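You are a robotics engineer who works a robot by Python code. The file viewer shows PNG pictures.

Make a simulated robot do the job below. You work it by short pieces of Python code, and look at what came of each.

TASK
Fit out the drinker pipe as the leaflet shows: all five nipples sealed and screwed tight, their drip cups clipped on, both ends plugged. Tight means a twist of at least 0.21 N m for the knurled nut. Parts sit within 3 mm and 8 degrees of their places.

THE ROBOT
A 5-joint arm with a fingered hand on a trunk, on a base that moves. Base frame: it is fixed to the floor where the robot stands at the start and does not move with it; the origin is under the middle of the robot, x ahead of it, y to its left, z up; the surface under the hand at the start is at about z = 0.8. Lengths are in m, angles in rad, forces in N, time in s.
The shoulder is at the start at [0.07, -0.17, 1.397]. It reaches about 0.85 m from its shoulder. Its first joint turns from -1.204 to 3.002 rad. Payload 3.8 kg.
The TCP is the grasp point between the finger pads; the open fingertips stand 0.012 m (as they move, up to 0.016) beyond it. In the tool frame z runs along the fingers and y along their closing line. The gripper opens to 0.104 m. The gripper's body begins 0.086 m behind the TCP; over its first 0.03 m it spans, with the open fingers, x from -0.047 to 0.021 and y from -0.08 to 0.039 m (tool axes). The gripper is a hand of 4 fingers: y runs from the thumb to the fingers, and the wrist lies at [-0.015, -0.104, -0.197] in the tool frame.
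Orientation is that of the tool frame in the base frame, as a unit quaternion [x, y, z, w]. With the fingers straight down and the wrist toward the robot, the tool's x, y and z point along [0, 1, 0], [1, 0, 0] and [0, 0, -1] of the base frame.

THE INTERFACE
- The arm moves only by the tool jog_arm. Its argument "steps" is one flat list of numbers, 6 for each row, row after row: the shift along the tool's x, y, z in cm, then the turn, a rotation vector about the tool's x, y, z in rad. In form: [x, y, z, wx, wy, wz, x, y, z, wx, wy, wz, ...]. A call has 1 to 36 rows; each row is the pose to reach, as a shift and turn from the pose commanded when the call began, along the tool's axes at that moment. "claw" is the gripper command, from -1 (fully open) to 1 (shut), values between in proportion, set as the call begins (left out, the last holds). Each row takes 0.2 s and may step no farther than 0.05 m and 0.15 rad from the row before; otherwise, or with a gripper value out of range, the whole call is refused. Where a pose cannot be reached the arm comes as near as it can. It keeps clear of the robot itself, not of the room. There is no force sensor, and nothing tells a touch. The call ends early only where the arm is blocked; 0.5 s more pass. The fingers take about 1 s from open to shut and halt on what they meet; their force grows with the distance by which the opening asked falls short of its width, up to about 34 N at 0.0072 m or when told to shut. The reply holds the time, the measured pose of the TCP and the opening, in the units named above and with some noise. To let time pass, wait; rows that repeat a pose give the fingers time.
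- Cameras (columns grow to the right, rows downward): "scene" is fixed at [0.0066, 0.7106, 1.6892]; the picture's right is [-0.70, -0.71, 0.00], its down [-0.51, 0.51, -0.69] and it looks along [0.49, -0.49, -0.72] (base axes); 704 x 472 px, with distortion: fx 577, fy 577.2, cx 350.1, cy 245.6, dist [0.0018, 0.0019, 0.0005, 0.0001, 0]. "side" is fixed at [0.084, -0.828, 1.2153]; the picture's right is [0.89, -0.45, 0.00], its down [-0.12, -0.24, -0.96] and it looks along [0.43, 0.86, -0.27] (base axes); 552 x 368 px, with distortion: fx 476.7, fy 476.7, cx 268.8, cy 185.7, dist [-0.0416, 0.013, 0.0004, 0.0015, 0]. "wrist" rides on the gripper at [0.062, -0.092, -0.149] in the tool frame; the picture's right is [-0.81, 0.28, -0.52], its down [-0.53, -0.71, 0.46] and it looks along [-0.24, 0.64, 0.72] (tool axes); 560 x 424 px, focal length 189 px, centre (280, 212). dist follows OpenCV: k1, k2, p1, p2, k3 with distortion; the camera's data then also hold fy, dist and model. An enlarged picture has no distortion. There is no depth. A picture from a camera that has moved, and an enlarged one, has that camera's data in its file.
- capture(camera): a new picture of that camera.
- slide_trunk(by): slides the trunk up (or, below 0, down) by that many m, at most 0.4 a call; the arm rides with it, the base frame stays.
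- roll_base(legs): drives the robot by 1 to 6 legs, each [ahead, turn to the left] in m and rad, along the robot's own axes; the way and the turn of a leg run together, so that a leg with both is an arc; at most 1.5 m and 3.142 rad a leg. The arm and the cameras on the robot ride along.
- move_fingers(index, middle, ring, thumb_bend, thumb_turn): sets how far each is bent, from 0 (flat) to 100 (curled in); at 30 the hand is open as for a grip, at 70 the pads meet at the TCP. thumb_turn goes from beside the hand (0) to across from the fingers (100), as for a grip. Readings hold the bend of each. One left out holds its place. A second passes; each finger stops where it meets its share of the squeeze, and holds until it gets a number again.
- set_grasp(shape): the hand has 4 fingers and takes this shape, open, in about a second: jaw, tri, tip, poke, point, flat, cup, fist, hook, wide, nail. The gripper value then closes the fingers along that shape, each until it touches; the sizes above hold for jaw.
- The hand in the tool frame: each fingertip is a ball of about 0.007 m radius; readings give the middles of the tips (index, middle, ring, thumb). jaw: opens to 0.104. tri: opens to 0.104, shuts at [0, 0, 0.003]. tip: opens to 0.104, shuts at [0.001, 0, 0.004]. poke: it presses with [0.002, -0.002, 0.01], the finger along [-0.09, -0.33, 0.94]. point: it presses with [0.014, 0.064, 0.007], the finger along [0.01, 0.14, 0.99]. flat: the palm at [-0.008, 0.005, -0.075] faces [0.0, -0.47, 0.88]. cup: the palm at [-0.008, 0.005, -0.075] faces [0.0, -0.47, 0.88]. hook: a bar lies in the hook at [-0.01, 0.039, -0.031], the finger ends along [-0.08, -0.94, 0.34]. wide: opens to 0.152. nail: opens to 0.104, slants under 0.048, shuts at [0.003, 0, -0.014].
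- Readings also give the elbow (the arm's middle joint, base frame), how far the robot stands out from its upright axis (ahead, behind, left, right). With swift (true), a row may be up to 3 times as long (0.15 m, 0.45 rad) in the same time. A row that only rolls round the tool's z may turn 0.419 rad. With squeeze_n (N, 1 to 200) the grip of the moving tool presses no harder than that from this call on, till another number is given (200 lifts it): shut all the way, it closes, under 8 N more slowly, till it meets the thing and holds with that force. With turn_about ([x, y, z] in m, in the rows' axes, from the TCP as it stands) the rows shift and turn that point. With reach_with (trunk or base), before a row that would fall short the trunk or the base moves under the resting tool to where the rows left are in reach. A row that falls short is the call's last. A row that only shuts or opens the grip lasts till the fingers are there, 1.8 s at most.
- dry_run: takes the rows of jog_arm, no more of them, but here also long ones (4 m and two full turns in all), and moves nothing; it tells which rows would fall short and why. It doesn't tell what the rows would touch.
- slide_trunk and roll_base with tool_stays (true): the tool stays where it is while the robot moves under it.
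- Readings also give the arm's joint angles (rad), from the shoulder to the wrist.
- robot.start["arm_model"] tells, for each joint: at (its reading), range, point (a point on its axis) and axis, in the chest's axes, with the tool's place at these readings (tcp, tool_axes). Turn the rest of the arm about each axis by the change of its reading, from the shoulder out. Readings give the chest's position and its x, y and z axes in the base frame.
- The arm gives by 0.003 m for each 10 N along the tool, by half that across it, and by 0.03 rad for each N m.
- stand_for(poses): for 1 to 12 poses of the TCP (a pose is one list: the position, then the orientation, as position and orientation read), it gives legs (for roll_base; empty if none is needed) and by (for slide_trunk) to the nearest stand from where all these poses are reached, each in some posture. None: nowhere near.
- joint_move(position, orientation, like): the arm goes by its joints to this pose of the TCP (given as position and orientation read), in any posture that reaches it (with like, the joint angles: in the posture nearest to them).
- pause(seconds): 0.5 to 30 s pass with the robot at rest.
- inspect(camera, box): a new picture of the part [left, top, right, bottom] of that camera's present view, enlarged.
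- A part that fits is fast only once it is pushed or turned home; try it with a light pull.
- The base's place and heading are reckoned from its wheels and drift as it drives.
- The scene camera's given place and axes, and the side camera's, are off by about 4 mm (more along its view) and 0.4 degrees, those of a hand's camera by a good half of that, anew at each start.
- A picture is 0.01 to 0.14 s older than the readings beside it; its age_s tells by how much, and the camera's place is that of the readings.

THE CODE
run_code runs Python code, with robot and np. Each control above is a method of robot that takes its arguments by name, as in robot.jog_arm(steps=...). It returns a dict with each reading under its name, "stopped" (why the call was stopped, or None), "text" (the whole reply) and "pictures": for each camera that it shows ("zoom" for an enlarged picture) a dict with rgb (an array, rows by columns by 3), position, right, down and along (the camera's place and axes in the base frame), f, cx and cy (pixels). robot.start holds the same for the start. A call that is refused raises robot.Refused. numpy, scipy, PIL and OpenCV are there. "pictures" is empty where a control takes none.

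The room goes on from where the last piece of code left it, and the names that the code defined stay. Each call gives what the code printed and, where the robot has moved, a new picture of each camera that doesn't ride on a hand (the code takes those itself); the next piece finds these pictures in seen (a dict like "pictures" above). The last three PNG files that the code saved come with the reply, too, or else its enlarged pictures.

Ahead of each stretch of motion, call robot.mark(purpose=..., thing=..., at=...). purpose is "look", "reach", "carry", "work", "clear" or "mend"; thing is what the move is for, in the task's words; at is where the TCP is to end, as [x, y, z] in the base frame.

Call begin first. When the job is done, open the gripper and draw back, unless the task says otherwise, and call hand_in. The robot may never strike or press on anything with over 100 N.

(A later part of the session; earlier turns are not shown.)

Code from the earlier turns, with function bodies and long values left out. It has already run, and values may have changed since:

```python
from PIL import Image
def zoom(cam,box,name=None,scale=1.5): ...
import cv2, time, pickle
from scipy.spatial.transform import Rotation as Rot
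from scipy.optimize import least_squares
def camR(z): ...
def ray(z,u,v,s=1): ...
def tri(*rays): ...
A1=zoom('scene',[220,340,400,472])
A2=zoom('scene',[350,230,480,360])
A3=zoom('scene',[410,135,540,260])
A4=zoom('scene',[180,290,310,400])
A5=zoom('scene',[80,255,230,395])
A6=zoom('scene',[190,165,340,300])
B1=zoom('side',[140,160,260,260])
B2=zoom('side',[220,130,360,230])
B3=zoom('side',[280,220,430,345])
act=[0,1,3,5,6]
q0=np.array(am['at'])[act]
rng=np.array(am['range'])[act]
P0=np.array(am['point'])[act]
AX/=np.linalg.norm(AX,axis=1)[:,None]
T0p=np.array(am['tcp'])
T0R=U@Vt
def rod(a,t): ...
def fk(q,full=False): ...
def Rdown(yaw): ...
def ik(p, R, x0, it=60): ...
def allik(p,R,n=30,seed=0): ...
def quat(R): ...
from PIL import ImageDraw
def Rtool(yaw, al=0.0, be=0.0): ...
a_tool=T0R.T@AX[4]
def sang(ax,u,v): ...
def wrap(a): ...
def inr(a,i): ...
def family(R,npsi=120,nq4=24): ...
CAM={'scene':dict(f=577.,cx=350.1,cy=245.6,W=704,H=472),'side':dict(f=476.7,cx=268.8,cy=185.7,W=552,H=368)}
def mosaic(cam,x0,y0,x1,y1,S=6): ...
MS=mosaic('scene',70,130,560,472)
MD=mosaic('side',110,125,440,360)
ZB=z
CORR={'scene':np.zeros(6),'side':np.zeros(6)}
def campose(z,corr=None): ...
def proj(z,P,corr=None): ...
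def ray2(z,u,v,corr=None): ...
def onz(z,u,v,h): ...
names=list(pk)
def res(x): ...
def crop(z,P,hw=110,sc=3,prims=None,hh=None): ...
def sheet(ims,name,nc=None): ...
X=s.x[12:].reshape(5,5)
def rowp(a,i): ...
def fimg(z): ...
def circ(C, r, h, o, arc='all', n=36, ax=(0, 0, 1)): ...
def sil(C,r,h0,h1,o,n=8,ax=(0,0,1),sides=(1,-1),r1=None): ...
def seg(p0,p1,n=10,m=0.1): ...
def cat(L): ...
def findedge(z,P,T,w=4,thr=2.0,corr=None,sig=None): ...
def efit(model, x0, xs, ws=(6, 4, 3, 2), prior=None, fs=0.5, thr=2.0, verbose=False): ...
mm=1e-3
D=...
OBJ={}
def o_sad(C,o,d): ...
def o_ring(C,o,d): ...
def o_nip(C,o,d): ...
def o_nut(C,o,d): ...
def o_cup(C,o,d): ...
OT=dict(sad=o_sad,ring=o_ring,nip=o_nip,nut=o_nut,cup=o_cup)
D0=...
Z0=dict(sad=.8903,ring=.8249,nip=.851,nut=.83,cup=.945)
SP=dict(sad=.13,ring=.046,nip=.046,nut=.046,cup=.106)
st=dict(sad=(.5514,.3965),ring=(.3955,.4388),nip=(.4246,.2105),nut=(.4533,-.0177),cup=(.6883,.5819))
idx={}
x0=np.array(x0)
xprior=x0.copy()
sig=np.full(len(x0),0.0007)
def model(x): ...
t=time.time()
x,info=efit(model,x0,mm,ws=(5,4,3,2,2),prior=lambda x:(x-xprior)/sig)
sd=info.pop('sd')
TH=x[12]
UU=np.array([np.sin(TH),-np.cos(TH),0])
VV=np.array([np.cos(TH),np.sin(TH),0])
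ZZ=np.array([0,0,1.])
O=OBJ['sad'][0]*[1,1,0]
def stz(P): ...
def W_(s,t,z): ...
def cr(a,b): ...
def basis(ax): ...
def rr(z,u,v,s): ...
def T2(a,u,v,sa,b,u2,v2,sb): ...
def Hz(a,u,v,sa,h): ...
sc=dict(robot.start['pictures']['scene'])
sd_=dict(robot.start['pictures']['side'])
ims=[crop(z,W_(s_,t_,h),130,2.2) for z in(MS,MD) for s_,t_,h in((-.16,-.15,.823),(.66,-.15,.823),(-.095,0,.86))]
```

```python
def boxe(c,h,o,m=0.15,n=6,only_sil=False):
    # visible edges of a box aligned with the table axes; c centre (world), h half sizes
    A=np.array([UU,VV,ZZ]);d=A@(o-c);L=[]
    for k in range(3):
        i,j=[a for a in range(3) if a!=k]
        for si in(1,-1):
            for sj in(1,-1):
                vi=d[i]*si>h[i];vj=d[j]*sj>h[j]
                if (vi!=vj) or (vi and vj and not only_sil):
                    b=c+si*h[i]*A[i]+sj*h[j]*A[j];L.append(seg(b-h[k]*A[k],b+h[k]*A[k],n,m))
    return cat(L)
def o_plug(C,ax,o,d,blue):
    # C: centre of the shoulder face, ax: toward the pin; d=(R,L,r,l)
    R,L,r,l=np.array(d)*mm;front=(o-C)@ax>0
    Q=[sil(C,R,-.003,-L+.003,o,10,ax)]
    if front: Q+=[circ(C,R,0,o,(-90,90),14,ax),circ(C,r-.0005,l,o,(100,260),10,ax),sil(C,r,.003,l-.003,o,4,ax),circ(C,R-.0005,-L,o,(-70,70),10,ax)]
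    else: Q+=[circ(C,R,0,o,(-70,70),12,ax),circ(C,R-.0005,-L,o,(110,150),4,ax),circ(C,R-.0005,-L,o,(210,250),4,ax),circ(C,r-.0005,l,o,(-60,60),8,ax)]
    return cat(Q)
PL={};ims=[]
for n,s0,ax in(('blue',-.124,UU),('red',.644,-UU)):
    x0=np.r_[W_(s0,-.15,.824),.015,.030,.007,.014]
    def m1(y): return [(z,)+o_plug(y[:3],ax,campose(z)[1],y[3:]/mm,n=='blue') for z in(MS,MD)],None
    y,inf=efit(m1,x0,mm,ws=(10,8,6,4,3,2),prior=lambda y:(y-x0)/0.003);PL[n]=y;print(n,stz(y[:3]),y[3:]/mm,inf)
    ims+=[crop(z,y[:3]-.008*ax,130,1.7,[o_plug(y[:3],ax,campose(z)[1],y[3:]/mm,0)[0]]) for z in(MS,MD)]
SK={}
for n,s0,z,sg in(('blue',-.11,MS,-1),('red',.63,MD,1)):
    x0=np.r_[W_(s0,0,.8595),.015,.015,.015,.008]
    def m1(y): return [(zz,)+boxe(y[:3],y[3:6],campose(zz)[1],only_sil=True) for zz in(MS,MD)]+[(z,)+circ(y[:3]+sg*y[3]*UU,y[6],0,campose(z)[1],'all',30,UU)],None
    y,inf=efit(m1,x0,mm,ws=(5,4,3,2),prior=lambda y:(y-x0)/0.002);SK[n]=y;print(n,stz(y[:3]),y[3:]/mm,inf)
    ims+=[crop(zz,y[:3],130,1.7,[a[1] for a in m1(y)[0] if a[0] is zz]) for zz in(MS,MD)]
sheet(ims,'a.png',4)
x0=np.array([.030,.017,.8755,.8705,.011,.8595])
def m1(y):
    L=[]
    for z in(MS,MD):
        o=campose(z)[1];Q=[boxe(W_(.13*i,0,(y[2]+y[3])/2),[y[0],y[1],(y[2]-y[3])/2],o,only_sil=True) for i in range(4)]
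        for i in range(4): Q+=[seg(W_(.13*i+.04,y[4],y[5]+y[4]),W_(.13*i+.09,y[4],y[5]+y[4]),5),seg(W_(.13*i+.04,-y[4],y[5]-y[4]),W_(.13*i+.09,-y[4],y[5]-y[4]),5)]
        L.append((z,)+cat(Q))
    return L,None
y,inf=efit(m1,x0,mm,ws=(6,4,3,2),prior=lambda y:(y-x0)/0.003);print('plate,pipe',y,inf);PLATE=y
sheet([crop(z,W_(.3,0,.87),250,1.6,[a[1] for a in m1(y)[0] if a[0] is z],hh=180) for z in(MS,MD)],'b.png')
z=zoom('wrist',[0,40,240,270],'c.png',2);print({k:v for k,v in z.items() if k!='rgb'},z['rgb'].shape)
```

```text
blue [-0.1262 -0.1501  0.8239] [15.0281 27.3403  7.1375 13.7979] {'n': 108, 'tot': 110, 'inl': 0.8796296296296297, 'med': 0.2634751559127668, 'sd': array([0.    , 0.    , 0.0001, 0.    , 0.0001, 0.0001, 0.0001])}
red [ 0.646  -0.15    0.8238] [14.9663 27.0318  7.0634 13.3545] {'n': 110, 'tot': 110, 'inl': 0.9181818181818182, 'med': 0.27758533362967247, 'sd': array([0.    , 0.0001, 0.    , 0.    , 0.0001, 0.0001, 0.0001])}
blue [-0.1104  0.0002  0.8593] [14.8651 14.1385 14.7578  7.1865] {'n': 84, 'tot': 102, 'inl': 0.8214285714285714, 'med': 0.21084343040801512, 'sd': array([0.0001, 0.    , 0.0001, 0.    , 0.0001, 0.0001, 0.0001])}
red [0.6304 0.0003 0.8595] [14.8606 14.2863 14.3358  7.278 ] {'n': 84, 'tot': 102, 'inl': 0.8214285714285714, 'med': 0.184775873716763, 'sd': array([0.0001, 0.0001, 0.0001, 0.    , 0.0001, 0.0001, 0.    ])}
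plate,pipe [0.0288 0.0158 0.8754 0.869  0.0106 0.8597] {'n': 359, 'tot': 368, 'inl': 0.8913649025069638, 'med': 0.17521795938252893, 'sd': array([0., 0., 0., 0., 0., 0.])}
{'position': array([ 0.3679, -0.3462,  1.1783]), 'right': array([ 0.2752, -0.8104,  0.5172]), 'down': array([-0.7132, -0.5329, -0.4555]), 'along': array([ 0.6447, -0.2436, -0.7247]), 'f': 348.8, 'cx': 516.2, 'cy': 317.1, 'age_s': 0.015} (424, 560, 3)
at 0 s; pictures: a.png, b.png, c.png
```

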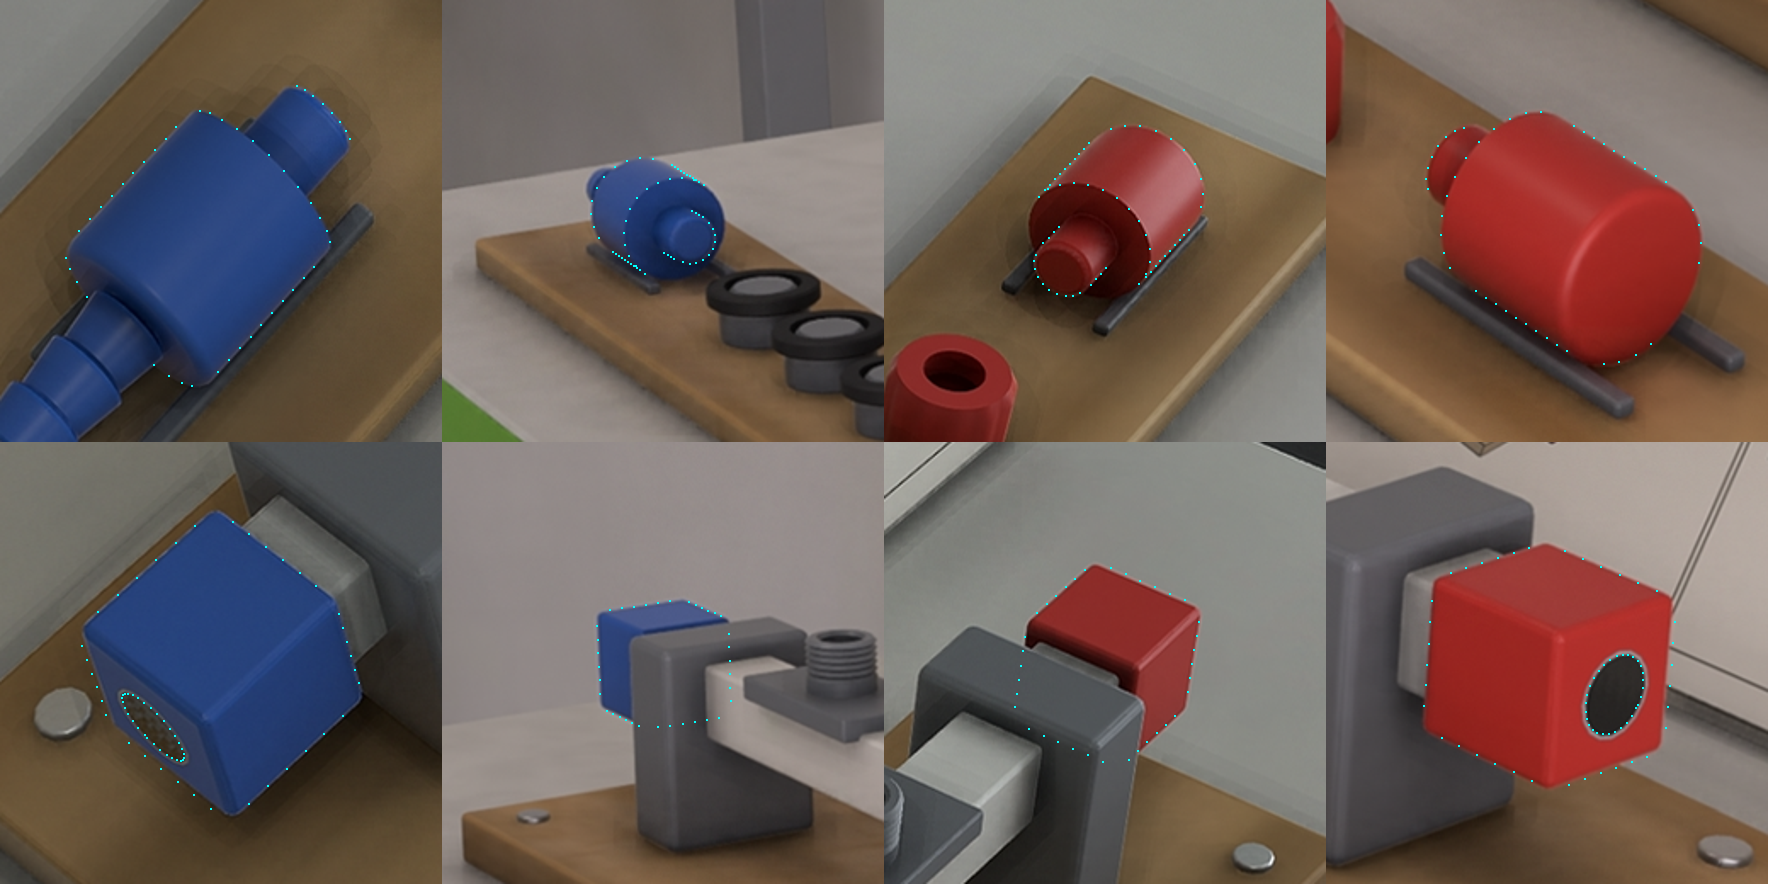

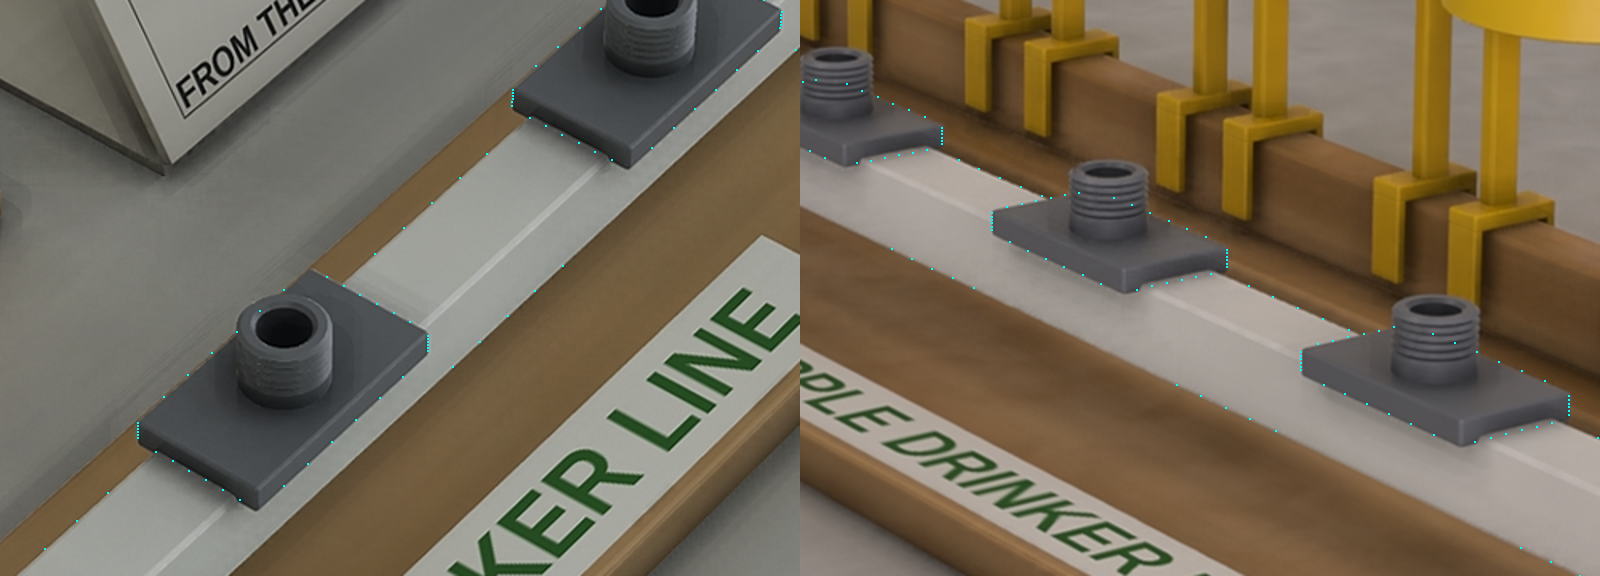

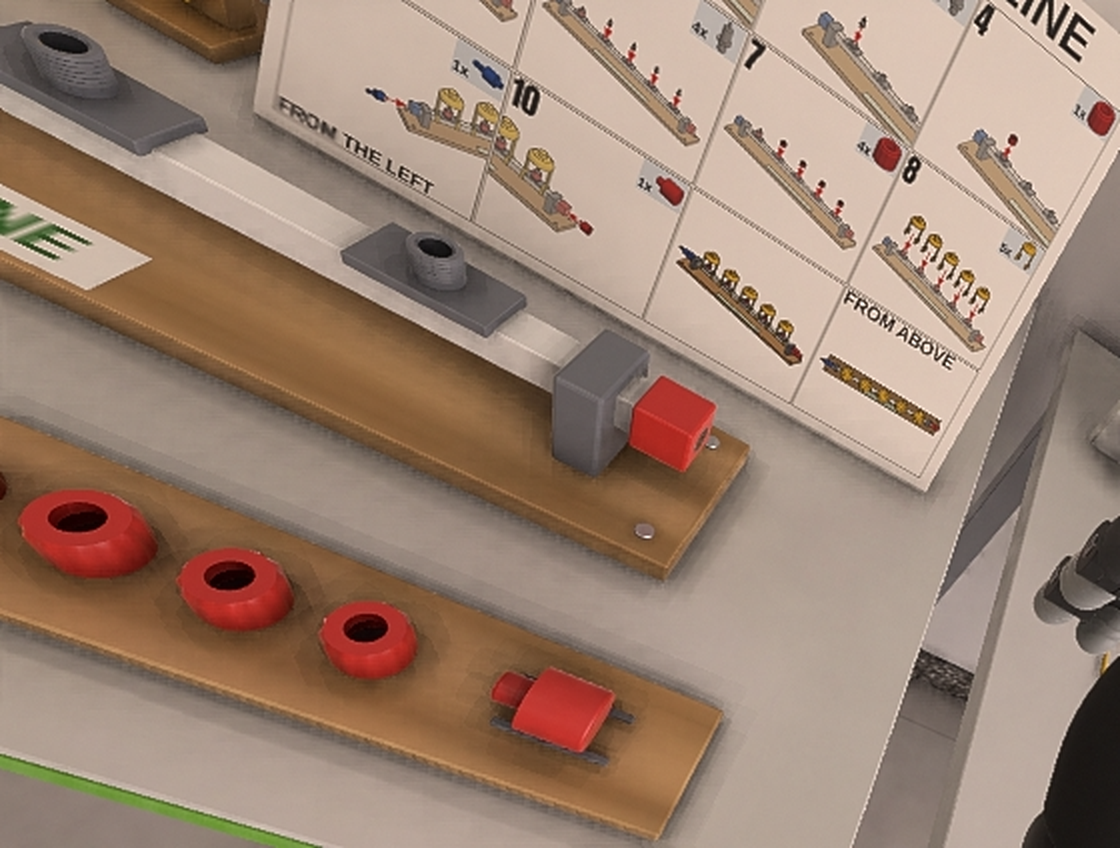

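```python
S_=P0[1].copy();Wt=T0R.T@(P0[3]-T0p)
n0=AX[2];u0=AX[1];Ev=P0[2]-S_;eoff=Ev@u0;e0=Ev-eoff*u0;L1=np.linalg.norm(e0);e0/=L1;sgE=np.sign(np.cross(n0,u0)@e0);L2=np.linalg.norm(P0[3]-P0[2])
def solve_xy(x,y,R,zr=(-0.66,0.15),polish=False,q1max=1.2):
    # all (q, tcp z relative to chest) that reach robot-frame x,y with orientation R
    a=R@a_tool;wo=R@Wt;zs=np.linspace(zr[0],zr[1],82)+1e-4;out=[]
    def G(zs,sn,su):
        d=np.c_[np.full(len(zs),x+wo[0]),np.full(len(zs),y+wo[1]),zs+wo[2]]-S_
        n=np.cross(d,a);n*=sn/np.linalg.norm(n,axis=1)[:,None]
        u=np.cross(n,AX[0]);u*=su/np.linalg.norm(u,axis=1)[:,None]
        E=sgE*L1*np.cross(n,u)+eoff*u
        return np.linalg.norm(d-E,axis=1)-L2,n,u,E,d
    for sn in(1,-1):
        for su in(1,-1):
            g=G(zs,sn,su)[0]
            for k in np.where((g[:-1]*g[1:]<0)&(np.abs(g[:-1]-g[1:])<0.08))[0]:
                z=zs[k]+(zs[k+1]-zs[k])*g[k]/(g[k]-g[k+1]);_,n,u,E,d=G(np.array([z]),sn,su);n,u,E,d=n[0],u[0],E[0],d[0]
                q1=inr(q0[0]+sang(AX[0],AX[1],u),0)
                if q1 is None or q1>q1max: continue
                R1=rod(AX[0],q1-q0[0]);q2=inr(q0[1]+sang(u,R1@AX[2],n),1)
                if q2 is None: continue
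                R2=R1@rod(AX[1],q2-q0[1]);q4=inr(q0[2]+sang(n,R2@(P0[3]-P0[2]),d-E),2)
                if q4 is None: continue
                s=sang(n,R2@AX[4],a);q6=inr(q0[3]+s-(q4-q0[2]),3)
                if q6 is None: continue
                q7=inr(q0[4]+sang(a,R2@rod(AX[2],s)@T0R[:,0],R[:,0]),4)
                if q7 is None: continue
                out.append(np.array([q1,q2,q4,q6,q7,z]))
    return out
def margin(q): return min((q[:5]-rng[:,0]).min(),(rng[:,1]-q[:5]).min())
def yawranges(x,y,al,mg=0.08,step=5):
    ok=[]
    for yw in range(-110,121,step):
        s=[q for q in solve_xy(x,y,Rtool(np.radians(yw),np.radians(al))) if margin(q)>mg]
        if s: ok.append((yw,s[0][5]))
    R=[];
    for yw,z in ok:
        if R and yw-R[-1][1]<=step: R[-1][1]=yw;R[-1][3]=z
        else: R.append([yw,yw,z,z])
    return ' '.join(f'[{a},{b}]({c:.2f},{d:.2f})' for a,b,c,d in R)
t=time.time()
for y in(-0.36,-0.44,-0.52,-0.60,-0.68):
    print('y',y)
    for x in np.arange(-0.2,0.61,0.1): print('   x%.1f'%x,yawranges(x,y,0))
print(time.time()-t)
```

```text
y -0.36
   x-0.2 [-5,5](-0.66,-0.62)
   x-0.1 [5,5](-0.65,-0.65)
   x0.0 [5,5](-0.65,-0.65)
   x0.1 [0,10](-0.64,-0.60)
   x0.2 [-10,20](-0.62,-0.53)
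   x0.3 [-70,-50](-0.40,-0.44) [-35,50](-0.48,-0.45)
   x0.4 [-60,-40](-0.37,-0.50) [-15,100](-0.39,-0.35)
   x0.5 [-50,-30](-0.34,-0.59) [-10,70](-0.36,-0.16)
   x0.6 [-40,-30](-0.29,-0.53) [15,15](-0.18,-0.18)
y -0.44
   x-0.2 [-5,5](-0.61,-0.59)
   x-0.1 [0,5](-0.65,-0.63)
   x0.0 [0,10](-0.66,-0.62)
   x0.1 [-110,-100](-0.56,-0.52) [-5,15](-0.65,-0.59)
   x0.2 [-110,-70](-0.56,-0.47) [-20,25](-0.65,-0.53)
   x0.3 [-110,-60](-0.50,-0.52) [-45,45](-0.55,-0.46)
   x0.4 [-90,-45](-0.41,-0.59) [-20,85](-0.41,-0.35)
   x0.5 [-70,-40](-0.34,-0.62) [-15,70](-0.38,-0.15)
   x0.6 [-50,-40](-0.38,-0.54) [-10,25](-0.31,-0.05)
y -0.52
   x-0.2 [0,10](-0.54,-0.52)
   x-0.1 [-20,10](-0.65,-0.58)
   x0.0 [-110,-110](-0.61,-0.61) [-10,10](-0.65,-0.59)
   x0.1 [-110,-90](-0.65,-0.55) [-15,15](-0.65,-0.57)
   x0.2 [-110,-70](-0.64,-0.54) [-30,25](-0.63,-0.52)
   x0.3 [-110,-65](-0.59,-0.60) [-55,-50](-0.63,-0.66) [-40,45](-0.48,-0.44)
   x0.4 [-110,-55](-0.48,-0.64) [-25,80](-0.43,-0.31)
   x0.5 [-85,-50](-0.36,-0.63) [-15,50](-0.36,-0.17)
   x0.6 [-60,-50](-0.38,-0.51) [-10,10](-0.27,-0.14)
y -0.6
   x-0.2 
   x-0.1 [-110,-110](-0.61,-0.61) [-20,15](-0.58,-0.50)
   x0.0 [-30,15](-0.65,-0.53)
   x0.1 [-85,-85](-0.61,-0.61) [-35,20](-0.65,-0.52)
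   x0.2 [-80,-80](-0.66,-0.66) [-70,-70](-0.66,-0.66) [-60,30](-0.53,-0.47)
   x0.3 [-110,-75](-0.63,-0.66) [-40,50](-0.48,-0.38)
   x0.4 [-110,-65](-0.52,-0.64) [-30,70](-0.42,-0.14)
   x0.5 [-95,-65](-0.34,-0.56) [-20,25](-0.34,-0.17)
   x0.6 [-65,-55](-0.34,-0.43) [-10,-10](-0.17,-0.17)
y -0.68
   x-0.2 [-105,-105](-0.59,-0.59)
   x-0.1 [-100,-90](-0.58,-0.64)
   x0.0 [-85,20](-0.62,-0.41)
   x0.1 [-70,25](-0.56,-0.42)
   x0.2 [-55,40](-0.51,-0.35)
   x0.3 [-110,-100](-0.60,-0.61) [-40,45](-0.45,-0.24)
   x0.4 [-110,-85](-0.49,-0.56) [-30,25](-0.38,-0.18)
   x0.5 [-90,-75](-0.36,-0.46) [-20,-5](-0.27,-0.18)
   x0.6 
5.071867942810059
at 0 s; pictures: none, as the robot has not moved
```

```python
CAM['wrist']=dict(f=189.2,cx=280.,cy=212.,W=560,H=424)
def view(cam,P,S=6,pose=None):
    c=CAM[cam];w,h=c['W']/S,c['H']/S
    if cam=='wrist': z=dict(Rw=pose[0],pw=pose[1],f=c['f'],cx=c['cx'],cy=c['cy'])
    else: z=dict(MS if cam=='scene' else MD);z.update(f=c['f'],cx=c['cx'],cy=c['cy'])
    u,v=proj(z,P)[0]
    if cam=='side':
        r2=((u-c['cx'])**2+(v-c['cy'])**2)/c['f']**2;k=1-0.0416*r2+0.013*r2*r2;u=c['cx']+(u-c['cx'])*k;v=c['cy']+(v-c['cy'])*k
    x0=float(np.clip(u-w/2,0,c['W']-w));y0=float(np.clip(v-h/2,0,c['H']-h))
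    z=zoom(cam,[x0,y0,x0+w,y0+h]);z['cam']=cam
    if cam=='wrist': z['Rw'],z['pw']=pose
    return z
def Hm(R,p):
    H=np.eye(4);H[:3,:3]=R;H[:3,3]=p;return H
def Hv(x): return Hm(Rot.from_rotvec(x[:3]).as_matrix(),x[3:])
def vH(H): return np.r_[Rot.from_matrix(H[:3,:3]).as_rotvec(),H[:3,3]]
inv=np.linalg.inv
def Hread(r): return Hm(Rot.from_quat(r['orientation']).as_matrix(),r['position'])
def Hcam(z): return Hm(camR(z).T,z['position'])
def pose_of(H): return H[:3,:3].T,H[:3,3]
def ap(H,P): return np.asarray(P)@H[:3,:3].T+H[:3,3]
w0=robot.capture(camera='wrist')['pictures']['wrist']
X0=inv(Hread(robot.start))@Hcam(w0);print(X0)
Hc=Hcam(w0)
Zs=[view('wrist',P,3,pose_of(Hc)) for P in (OBJ['nut'][3],W_(.45,0,.88),W_(.64,-.07,.84))]
def feats(o):
    Q=[o_nut(OBJ['nut'][i],o,D['nut']) for i in(2,3,4)]+[o_sad(OBJ['sad'][i],o,D['sad']) for i in(3,4)]
    Q+=[boxe(W_(.13*i,0,(PLATE[2]+PLATE[3])/2),[PLATE[0],PLATE[1],(PLATE[2]-PLATE[3])/2],o,only_sil=True) for i in(3,4)]
    Q+=[boxe(SK['red'][:3],SK['red'][3:6],o,only_sil=True),o_plug(PL['red'][:3],-UU,o,PL['red'][3:]/mm,0)]
    return cat(Q)
FP=feats(Hc[:3,3])
def m1(y):
    H=Hc@Hv(y)
    for z in Zs: z['Rw'],z['pw']=pose_of(H)
    return [(z,)+FP for z in Zs],None
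y,inf=efit(m1,np.zeros(6),mm,ws=(14,10,7,5,3,2),prior=lambda y:y/0.01);print(y,inf);m1(y);Hc0=Hc@Hv(y)
print('cam in map',Hc0[:3,3],'given',Hc[:3,3]);Ht=Hc0@inv(X0);print('tcp in map',Ht[:3,3],robot.start['position'],vH(Ht@inv(Hread(robot.start))))
def showz(z,prims,sc=1):
    im=Image.fromarray(z['rgb']);im=im.resize((int(im.width*sc),int(im.height*sc)),Image.BICUBIC);d=ImageDraw.Draw(im)
    for k,Q in enumerate(prims):
        for u,v in (proj(z,Q)+.5)*sc-.5: d.rectangle([u-.5,v-.5,u+.5,v+.5],fill=[(0,255,255),(255,0,255),(255,255,0)][k%3])
    return im
sheet([showz(z,[FP[0]]) for z in Zs],'a.png')
def ball(C,r,o,n=40): return circ(C,r,0,o+[1e-3,0,0],'all',n,o-C)
tips=ap(Ht,robot.start['fingertips']);ims=[]
for P in(tips[1],tips[3]):
    for cam in('scene','side','wrist'):
        z=view(cam,P,6,pose_of(Hc0));ims.append(showz(z,[np.vstack([ball(t_,.007,campose(z)[1])[0] for t_ in tips])],0.85))
sheet(ims,'b.png',3)
```

```text
[[-0.8104 -0.5329 -0.2435  0.0613]
 [ 0.2752 -0.7132  0.6447 -0.0919]
 [-0.5172  0.4554  0.7246 -0.1497]
 [ 0.      0.      0.      1.    ]]
[ 0.0047 -0.0025  0.003   0.0034  0.0051  0.0051] {'n': 615, 'tot': 1380, 'inl': 0.8747967479674796, 'med': 0.22448790609116265, 'sd': array([0.0004, 0.0006, 0.0004, 0.0002, 0.0002, 0.0002])}
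cam in map [ 0.3685 -0.3529  1.174 ] given [ 0.3679 -0.3462  1.1783]
tcp in map [ 0.461  -0.4133  1.0243] [0.4598, -0.4075, 1.0286] [ 0.005  -0.0033  0.0014  0.004  -0.0013 -0.0037]
at 0 s; pictures: a.png, b.png
```

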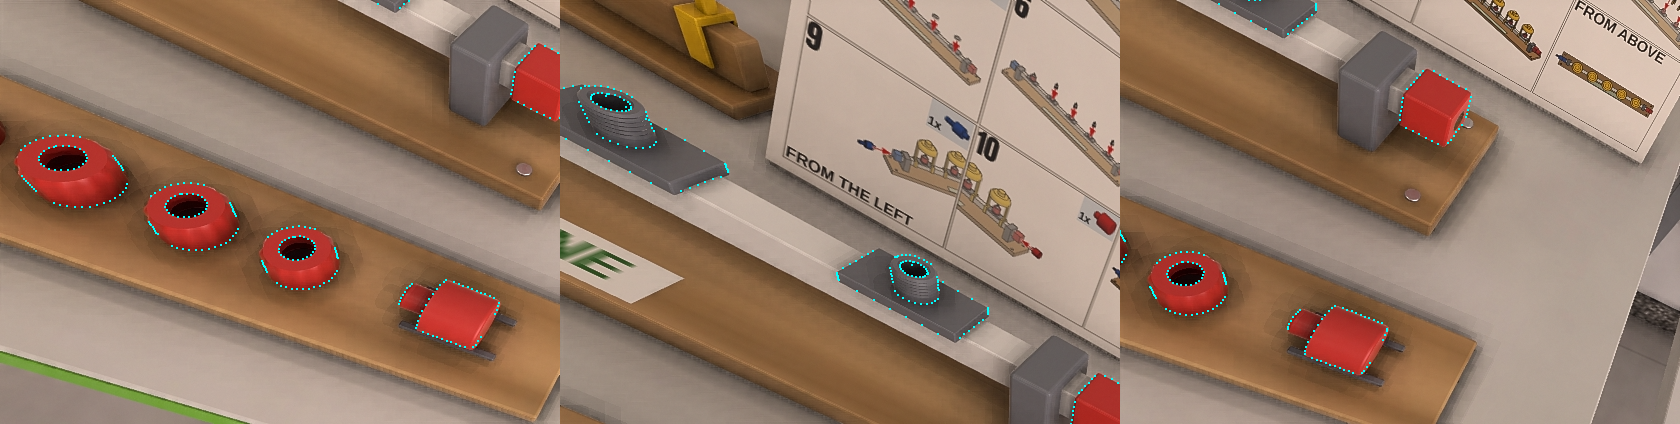

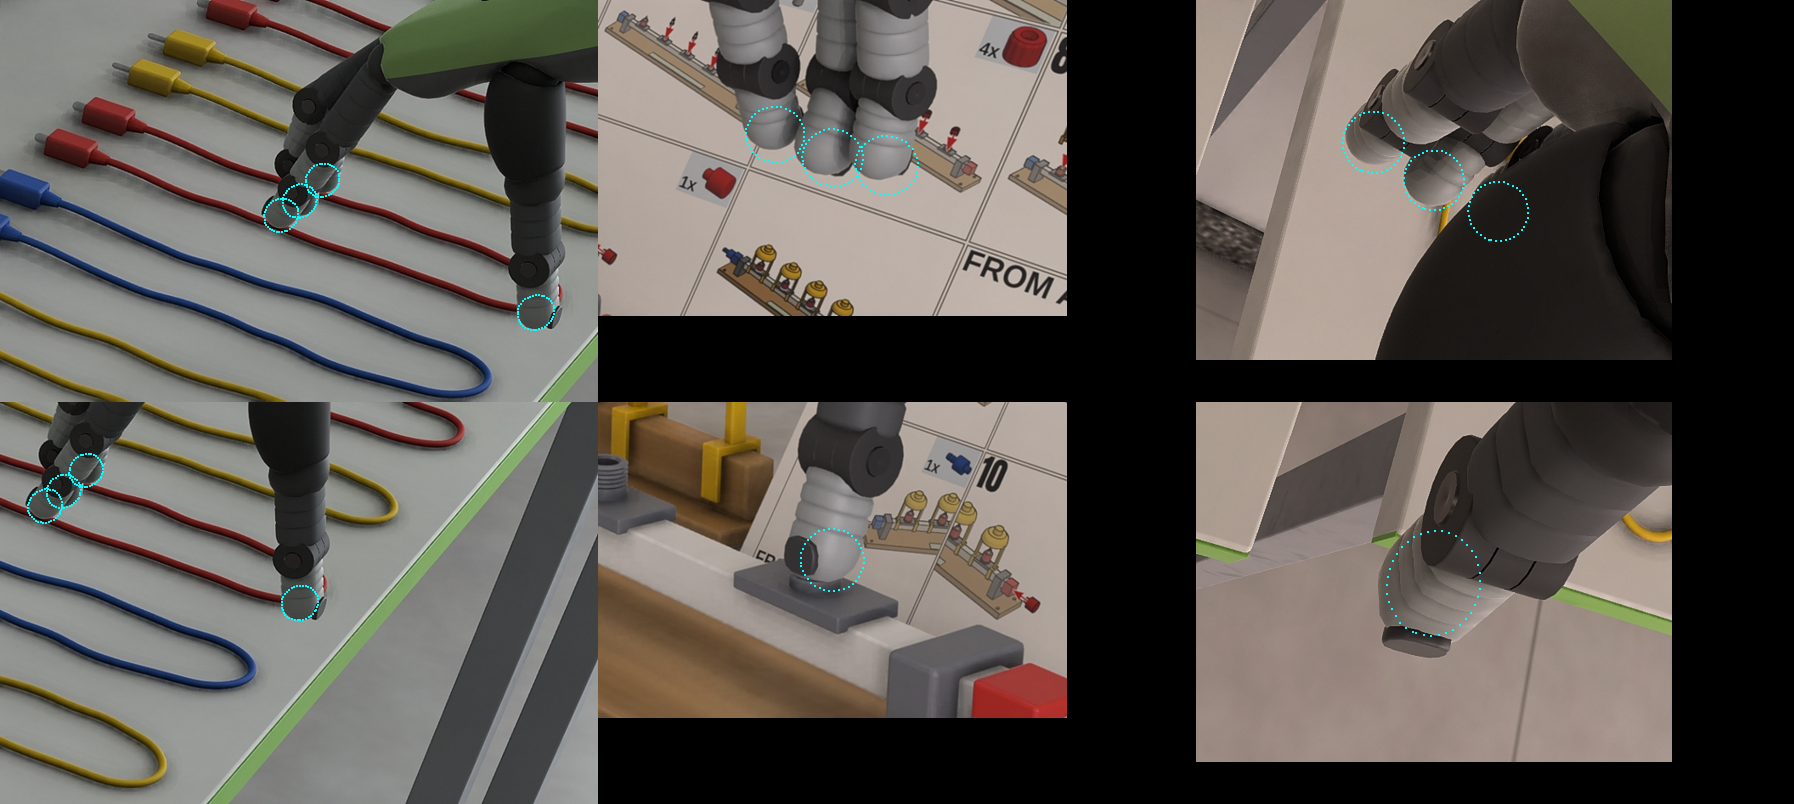

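```python
def ik5(p,cons,q,it=40):
    # p: tcp in chest frame; cons(R)->2 residuals
    q=np.array(q[:5],float)
    def F(q):
        pp,R=fk(q);return np.r_[pp-p,0.3*np.asarray(cons(R))]
    for _ in range(it):
        e=F(q)
        if np.abs(e).max()<2e-7: break
        J=np.array([(F(q+1e-6*np.eye(5)[i])-e)/1e-6 for i in range(5)]).T
        dq=-np.linalg.solve(J.T@J+1e-9*np.eye(5),J.T@e);m=np.abs(dq).max()
        q+=dq*min(1,0.25/m)
    return q,np.linalg.norm(F(q))
def yab(R):
    y=R[:,1];yaw=np.arctan2(y[1],y[0]);be=np.arcsin(-y[2]);Rr=Rtool(yaw).T@R
    return yaw,np.arctan2(Rr[0,2],Rr[0,0]) if abs(be)<1e-9 else np.arctan2(-Rr[2,0],Rr[0,0]),be
def c_yaw(yaw,be=0.): return lambda R:[wrap(np.arctan2(R[1,1],R[0,1])-yaw),-R[2,1]-np.sin(be)]
for x,y in((0.41,-0.53),(0.33,-0.53),(0.46,-0.53)):
  for yc in(0,20,40):
    s=[q for q in solve_xy(x,y,Rtool(np.radians(yc))) if margin(q)>0.05]
    if not s: continue
    s=s[0];p=np.array([x,y,s[5]]);out={}
    for sg in(1,-1):
        q=s[:5]
        for k in range(0,17):
            yw=yc+sg*5*k;q,e=ik5(p,c_yaw(np.radians(yw)),q)
            if e>1e-5 or margin(q)<0.03: break
            if k%3==0: out[yw]=int(np.degrees(yab(fk(q)[1])[1]))
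    print(x,y,yc,'zrel %.2f'%s[5],np.round(s[:5],2),sorted(out.items()))
r=robot.dry_run(steps=[0,0,0,0,0,0]);print(r.keys(),r['text'])
```

```text
0.41 -0.53 0 zrel -0.41 [-0.93  1.73  1.53  0.04  1.73] [(-45, 82), (-30, 23), (-15, 9), (0, 0), (15, -9), (30, -18), (45, -26), (60, -37), (75, -69)]
0.41 -0.53 20 zrel -0.39 [-0.91  1.76  1.4   0.39  1.48] [(-40, 71), (-25, 32), (-10, 18), (5, 8), (20, 0), (35, -8), (50, -17), (65, -30)]
0.41 -0.53 40 zrel -0.36 [-0.93  1.84  1.26  0.73  1.27] [(-35, 72), (-20, 40), (-5, 25), (10, 15), (25, 7), (40, 0), (55, -7), (70, -18), (85, -43)]
0.33 -0.53 0 zrel -0.47 [-0.93  1.46  1.54  0.03  1.46] [(-45, 74), (-30, 33), (-15, 11), (0, 0), (15, -7), (30, -14), (45, -22), (60, -34)]
0.33 -0.53 20 zrel -0.45 [-0.96  1.55  1.42  0.36  1.26] [(-40, 68), (-25, 35), (-10, 19), (5, 8), (20, 0), (35, -7), (50, -16), (65, -29)]
0.33 -0.53 40 zrel -0.43 [-1.01  1.66  1.31  0.66  1.07] [(-35, 67), (-20, 40), (-5, 25), (10, 15), (25, 7), (40, 0), (55, -7), (70, -18)]
0.46 -0.53 0 zrel -0.37 [-0.93  1.89  1.48  0.1   1.89] [(-45, 30), (-30, 19), (-15, 9), (0, 0), (15, -11)]
0.46 -0.53 20 zrel -0.34 [-0.88  1.9   1.34  0.45  1.62] [(-40, 65), (-25, 31), (-10, 18), (5, 8), (20, 0), (35, -8), (50, -18), (65, -33), (80, -75)]
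0.46 -0.53 40 zrel -0.29 [-0.87  1.96  1.18  0.83  1.41] [(-35, 77), (-20, 41), (-5, 26), (10, 16), (25, 7), (40, 0), (55, -8), (70, -18), (85, -41)]
dict_keys(['stopped', 'text', 'every row is in reach', 'fingertips at the last pose, as now bent (base frame)', 'pictures']) every row is in reach
fingertips at the last pose, as now bent (base frame): [[0.518, -0.401, 1.025], [0.519, -0.418, 1.024], [0.519, -0.435, 1.028], [0.401, -0.407, 1.026]]
at 0 s; pictures: scene, side
```

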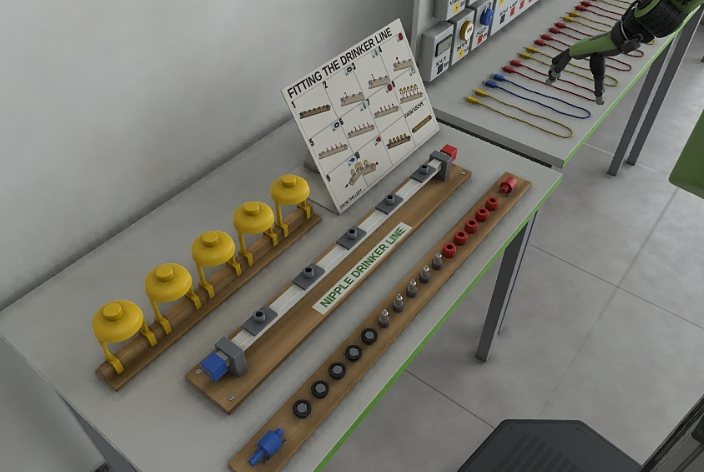

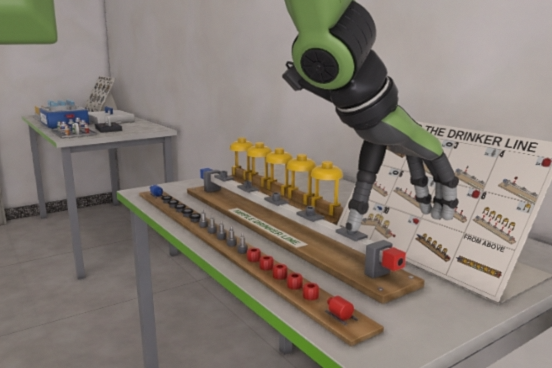

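```python
LOG=[]
class St: pass
G=St();G.q=q0.copy();G.cz=1.396;G.X=X0.copy();G.last=robot.start
def Hchest(r):
    R=np.array(r['chest axes']).T;U,_,Vt=np.linalg.svd(R);return Hm(U@Vt,r['chest position'])
def Hfk(q):
    p,R=fk(q);return Hm(R,p)
def flat(H):
    h=np.arctan2(H[1,0],H[0,0]);return Hm(Rot.from_euler('z',h).as_matrix(),H[:3,3])
# map <- odometry (planar)
G.M=Hm(np.eye(3),Ht[:3,3]-np.array(robot.start['position']))
G.B=G.M@Hm(np.eye(3),[0,0,G.cz])   # chest in map
def rec(r,tag=''):
    G.last=r;LOG.append((tag,G.q.copy(),G.cz,{k:v for k,v in r.items() if k not in('pictures','text')}))
    if r.get('stopped'): print('STOPPED',r['stopped'])
    return r
def brief(r=None):
    r=r or G.last;qa=np.array(r['joint angles'])[act];Hr=inv(Hchest(r))@Hread(r);d=inv(Hfk(G.q))@Hr
    print('t',r['time'],'dq',np.round(qa-G.q,3),'dpose(tool) mm',np.round(d[:3,3]/mm,1),'mrad',np.round(vH(d)[:3]*1e3,1),'chest',r['chest position'],'cz %.4f'%G.cz,'w',r['grip_width'],'bend',r['bend'])
def base_st():
    p=stz(G.B[:3,3]);return np.array([p[0],p[1],np.degrees(wrap(np.arctan2(G.B[1,0],G.B[0,0])-TH))])
def drive(legs):
    a=flat(Hchest(G.last));r=rec(robot.roll_base(legs=legs),'drive');b=flat(Hchest(r));d=inv(a)@b;d[2,3]=0
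    G.B=flat(G.B)@d@inv(flat(G.B))@G.B;print('base s,t,h',base_st(),r['robot x, y, heading']);return r
def odo(P): return np.round(ap(flat(Hchest(G.last))@inv(flat(G.B)),P),4).tolist()
def mark(purpose,thing,P): robot.mark(purpose=purpose,thing=thing,at=odo(P))
print(base_st())
mark('reach','sealing ring 1',OBJ['ring'][0])
r=rec(robot.set_grasp(shape='tri'));print(r['text'])
r=drive([[0.108,TH+np.pi/2],[-0.15,0]]);print(r['text']);brief()
```

```text
[ 0.3304 -0.6005 -7.2858]
time: 0.9
position: [0.4597, -0.4075, 1.0286]
orientation: [0.707, 0.707, 0.0, 0.0]
grip_width: 0.1019
shape: tri
bend: [31.0, 30.0, 92.0, 30.0, 97.0]
fingertips: [[0.0084, 0.058, 0.0031], [-0.0082, 0.0595, 0.0044], [-0.0247, -0.0071, -0.0497], [0.0003, -0.0591, 0.0018]]
joint angles: [-0.925, 2.03, 0.0, 1.878, 0.0, -0.307, 2.03]
elbow: [0.2083, -0.4725, 1.4653]
trunk travel left (down, up): [-0.849, 0.091]
robot x, y, heading: [0.0009, -0.0029, -0.002]
stands out: [0.536, 0.272, 0.309, 0.547]
chest position: [0.0004, -0.0005, 1.396]
chest axes: [[1.0, 0.0, 0.0], [0.0, 1.0, 0.0003], [0.0, -0.0003, 1.0]]
base s,t,h [ 0.417  -0.528  90.5826] [0.0859, -0.0801, 1.708]
time: 7.0
position: [0.4238, 0.4332, 1.028]
orientation: [-0.069, 0.998, -0.001, -0.001]
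grip_width: 0.1019
shape: tri
bend: [31.0, 30.0, 95.0, 30.0, 97.0]
fingertips: [[0.0084, 0.058, 0.0031], [-0.0082, 0.0595, 0.0044], [-0.0243, -0.0076, -0.055], [-0.0003, -0.0599, 0.0017]]
joint angles: [-0.925, 2.032, 0.0, 1.878, 0.0, -0.307, 2.032]
elbow: [0.5223, 0.1928, 1.4621]
trunk travel left (down, up): [-0.849, 0.091]
robot x, y, heading: [0.0859, -0.0801, 1.708]
stands out: [0.537, 0.272, 0.309, 0.547]
chest position: [0.0833, -0.0772, 1.3975]
chest axes: [[-0.1369, 0.9906, -0.001], [-0.9906, -0.1369, 0.0002], [0.0, 0.001, 1.0]]
t 7.0 dq [-0.     0.001 -0.001  0.     0.002] dpose(tool) mm [-0.3 -1.   0.8] mrad [ 1.3  2.2 -0.5] chest [0.0833, -0.0772, 1.3975] cz 1.3960 w 0.1019 bend [31.0, 30.0, 95.0, 30.0, 97.0]
at 7 s; pictures: scene, side
```

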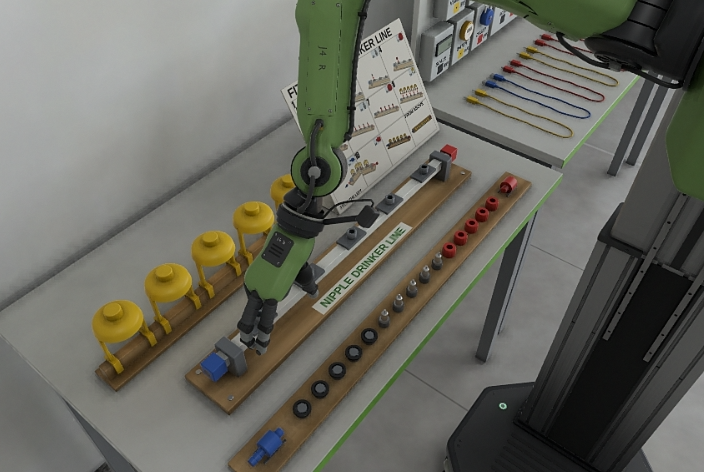

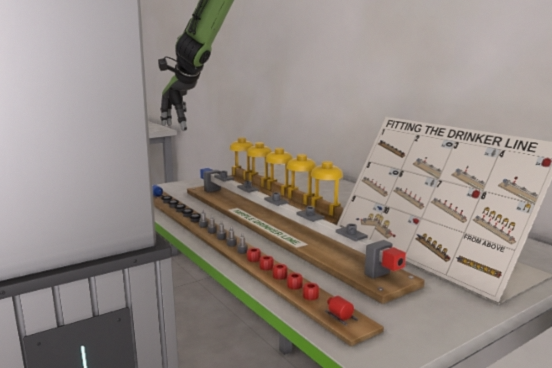

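```python
print([Hz(MS,u,v,.5,.815) for u,v in((725,533),(760,554),(1027,293),(995,276))])
print('board',[Hz(MS,u,v,.5,.815) for u,v in((345,737),(476,843),(1204,124))]);print('tray',[Hz(MS,u,v,.5,.809) for u,v in((474,1001),(1307,125),(1385,158))])
def o_label(y): 
    c=[W_(y[0],y[2],y[4]),W_(y[1],y[2],y[4]),W_(y[1],y[3],y[4]),W_(y[0],y[3],y[4])]
    return cat([seg(c[0],c[1],24,.03),seg(c[1],c[2],8),seg(c[2],c[3],24,.03),seg(c[3],c[0],8)])
x0=np.array([.11,.41,-.069,-.037,.8152])
y,inf=efit(lambda y:([(z,)+o_label(y) for z in(MS,MD)],None),x0,mm,ws=(12,8,5,3,2),prior=lambda y:(y-x0)/0.005);LAB=y;print('label',y,inf)
BR={}
for n,s0 in(('L',-.075),('R',.595)):
    x0=np.r_[W_(s0,0,.8455),.010,.023,.0305]
    y,inf=efit(lambda y:([(z,)+boxe(y[:3],y[3:],campose(z)[1],only_sil=True) for z in(MS,MD)],None),x0,mm,ws=(6,4,3,2),prior=lambda y:(y-x0)/0.003);BR[n]=y;print(n,stz(y[:3]),y[3:],inf)
def o_tray(y,o,n=60):
    return cat([seg(W_(y[0],y[2],y[4]),W_(y[1],y[2],y[4]),n,.01),seg(W_(y[0],y[3],y[5]),W_(y[1],y[3],y[5]),n,.01)])
x0=np.array([-.18,.70,-.116,-.185,.8085,.8])
y,inf=efit(lambda y:([(z,)+o_tray(y,0) for z in(MS,MD)],None),x0,mm,ws=(8,6,4,3,2),prior=lambda y:(y-x0)/0.003);TRAY=y;print('tray',y,inf)
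sheet([showz(z,[o_label(LAB)[0],o_tray(TRAY,0)[0],np.vstack([boxe(b[:3],b[3:],campose(z)[1],only_sil=True)[0] for b in BR.values()])],0.5) for z in(MS,)],'a.png')
w=robot.capture(camera='wrist')['pictures']['wrist'];w['Rw'],w['pw']=pose_of(G.B@Hfk(G.q)@G.X)
o=w['pw'];showz(w,[cat([OT[n](OBJ[n][i],o,D[n]) for n in names for i in range(5) if (OBJ[n][i]-o)@w['Rw'][2]>0.05])[0],o_label(LAB)[0]],2.5).save('b.png')
```

```text
[array([ 0.1092, -0.0221,  0.815 ]), array([ 0.1102, -0.0504,  0.815 ]), array([ 0.4103, -0.0505,  0.815 ]), array([ 0.4107, -0.022 ,  0.815 ])]
board [array([-0.1389,  0.0533,  0.815 ]), array([-0.1385, -0.0553,  0.815 ]), array([ 0.6597, -0.0531,  0.815 ])]
tray [array([-0.1995, -0.1171,  0.809 ]), array([ 0.7168, -0.1161,  0.809 ]), array([ 0.7174, -0.1842,  0.809 ])]
label [ 0.1105  0.411  -0.0664 -0.0352  0.8146] {'n': 91, 'tot': 128, 'inl': 0.6923076923076923, 'med': 0.4727644713711948, 'sd': array([0.0001, 0.0001, 0.0001, 0.0001, 0.0001])}
L [-0.0738 -0.0003  0.8452] [0.0108 0.023  0.031 ] {'n': 64, 'tot': 72, 'inl': 0.796875, 'med': 0.25598036545189295, 'sd': array([0.0001, 0.    , 0.0001, 0.0001, 0.0001, 0.0001])}
R [ 0.594  -0.0003  0.8458] [0.0105 0.0233 0.03  ] {'n': 65, 'tot': 72, 'inl': 0.7846153846153846, 'med': 0.2323969193263844, 'sd': array([0.0001, 0.0001, 0.    , 0.0001, 0.0001, 0.    ])}
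tray [-0.18    0.7    -0.1152 -0.1837  0.8083  0.7981] {'n': 223, 'tot': 240, 'inl': 0.9147982062780269, 'med': 0.20276095749268613, 'sd': array([0.003 , 0.003 , 0.    , 0.    , 0.0001, 0.0001])}
at 7 s; pictures: a.png, b.png
```

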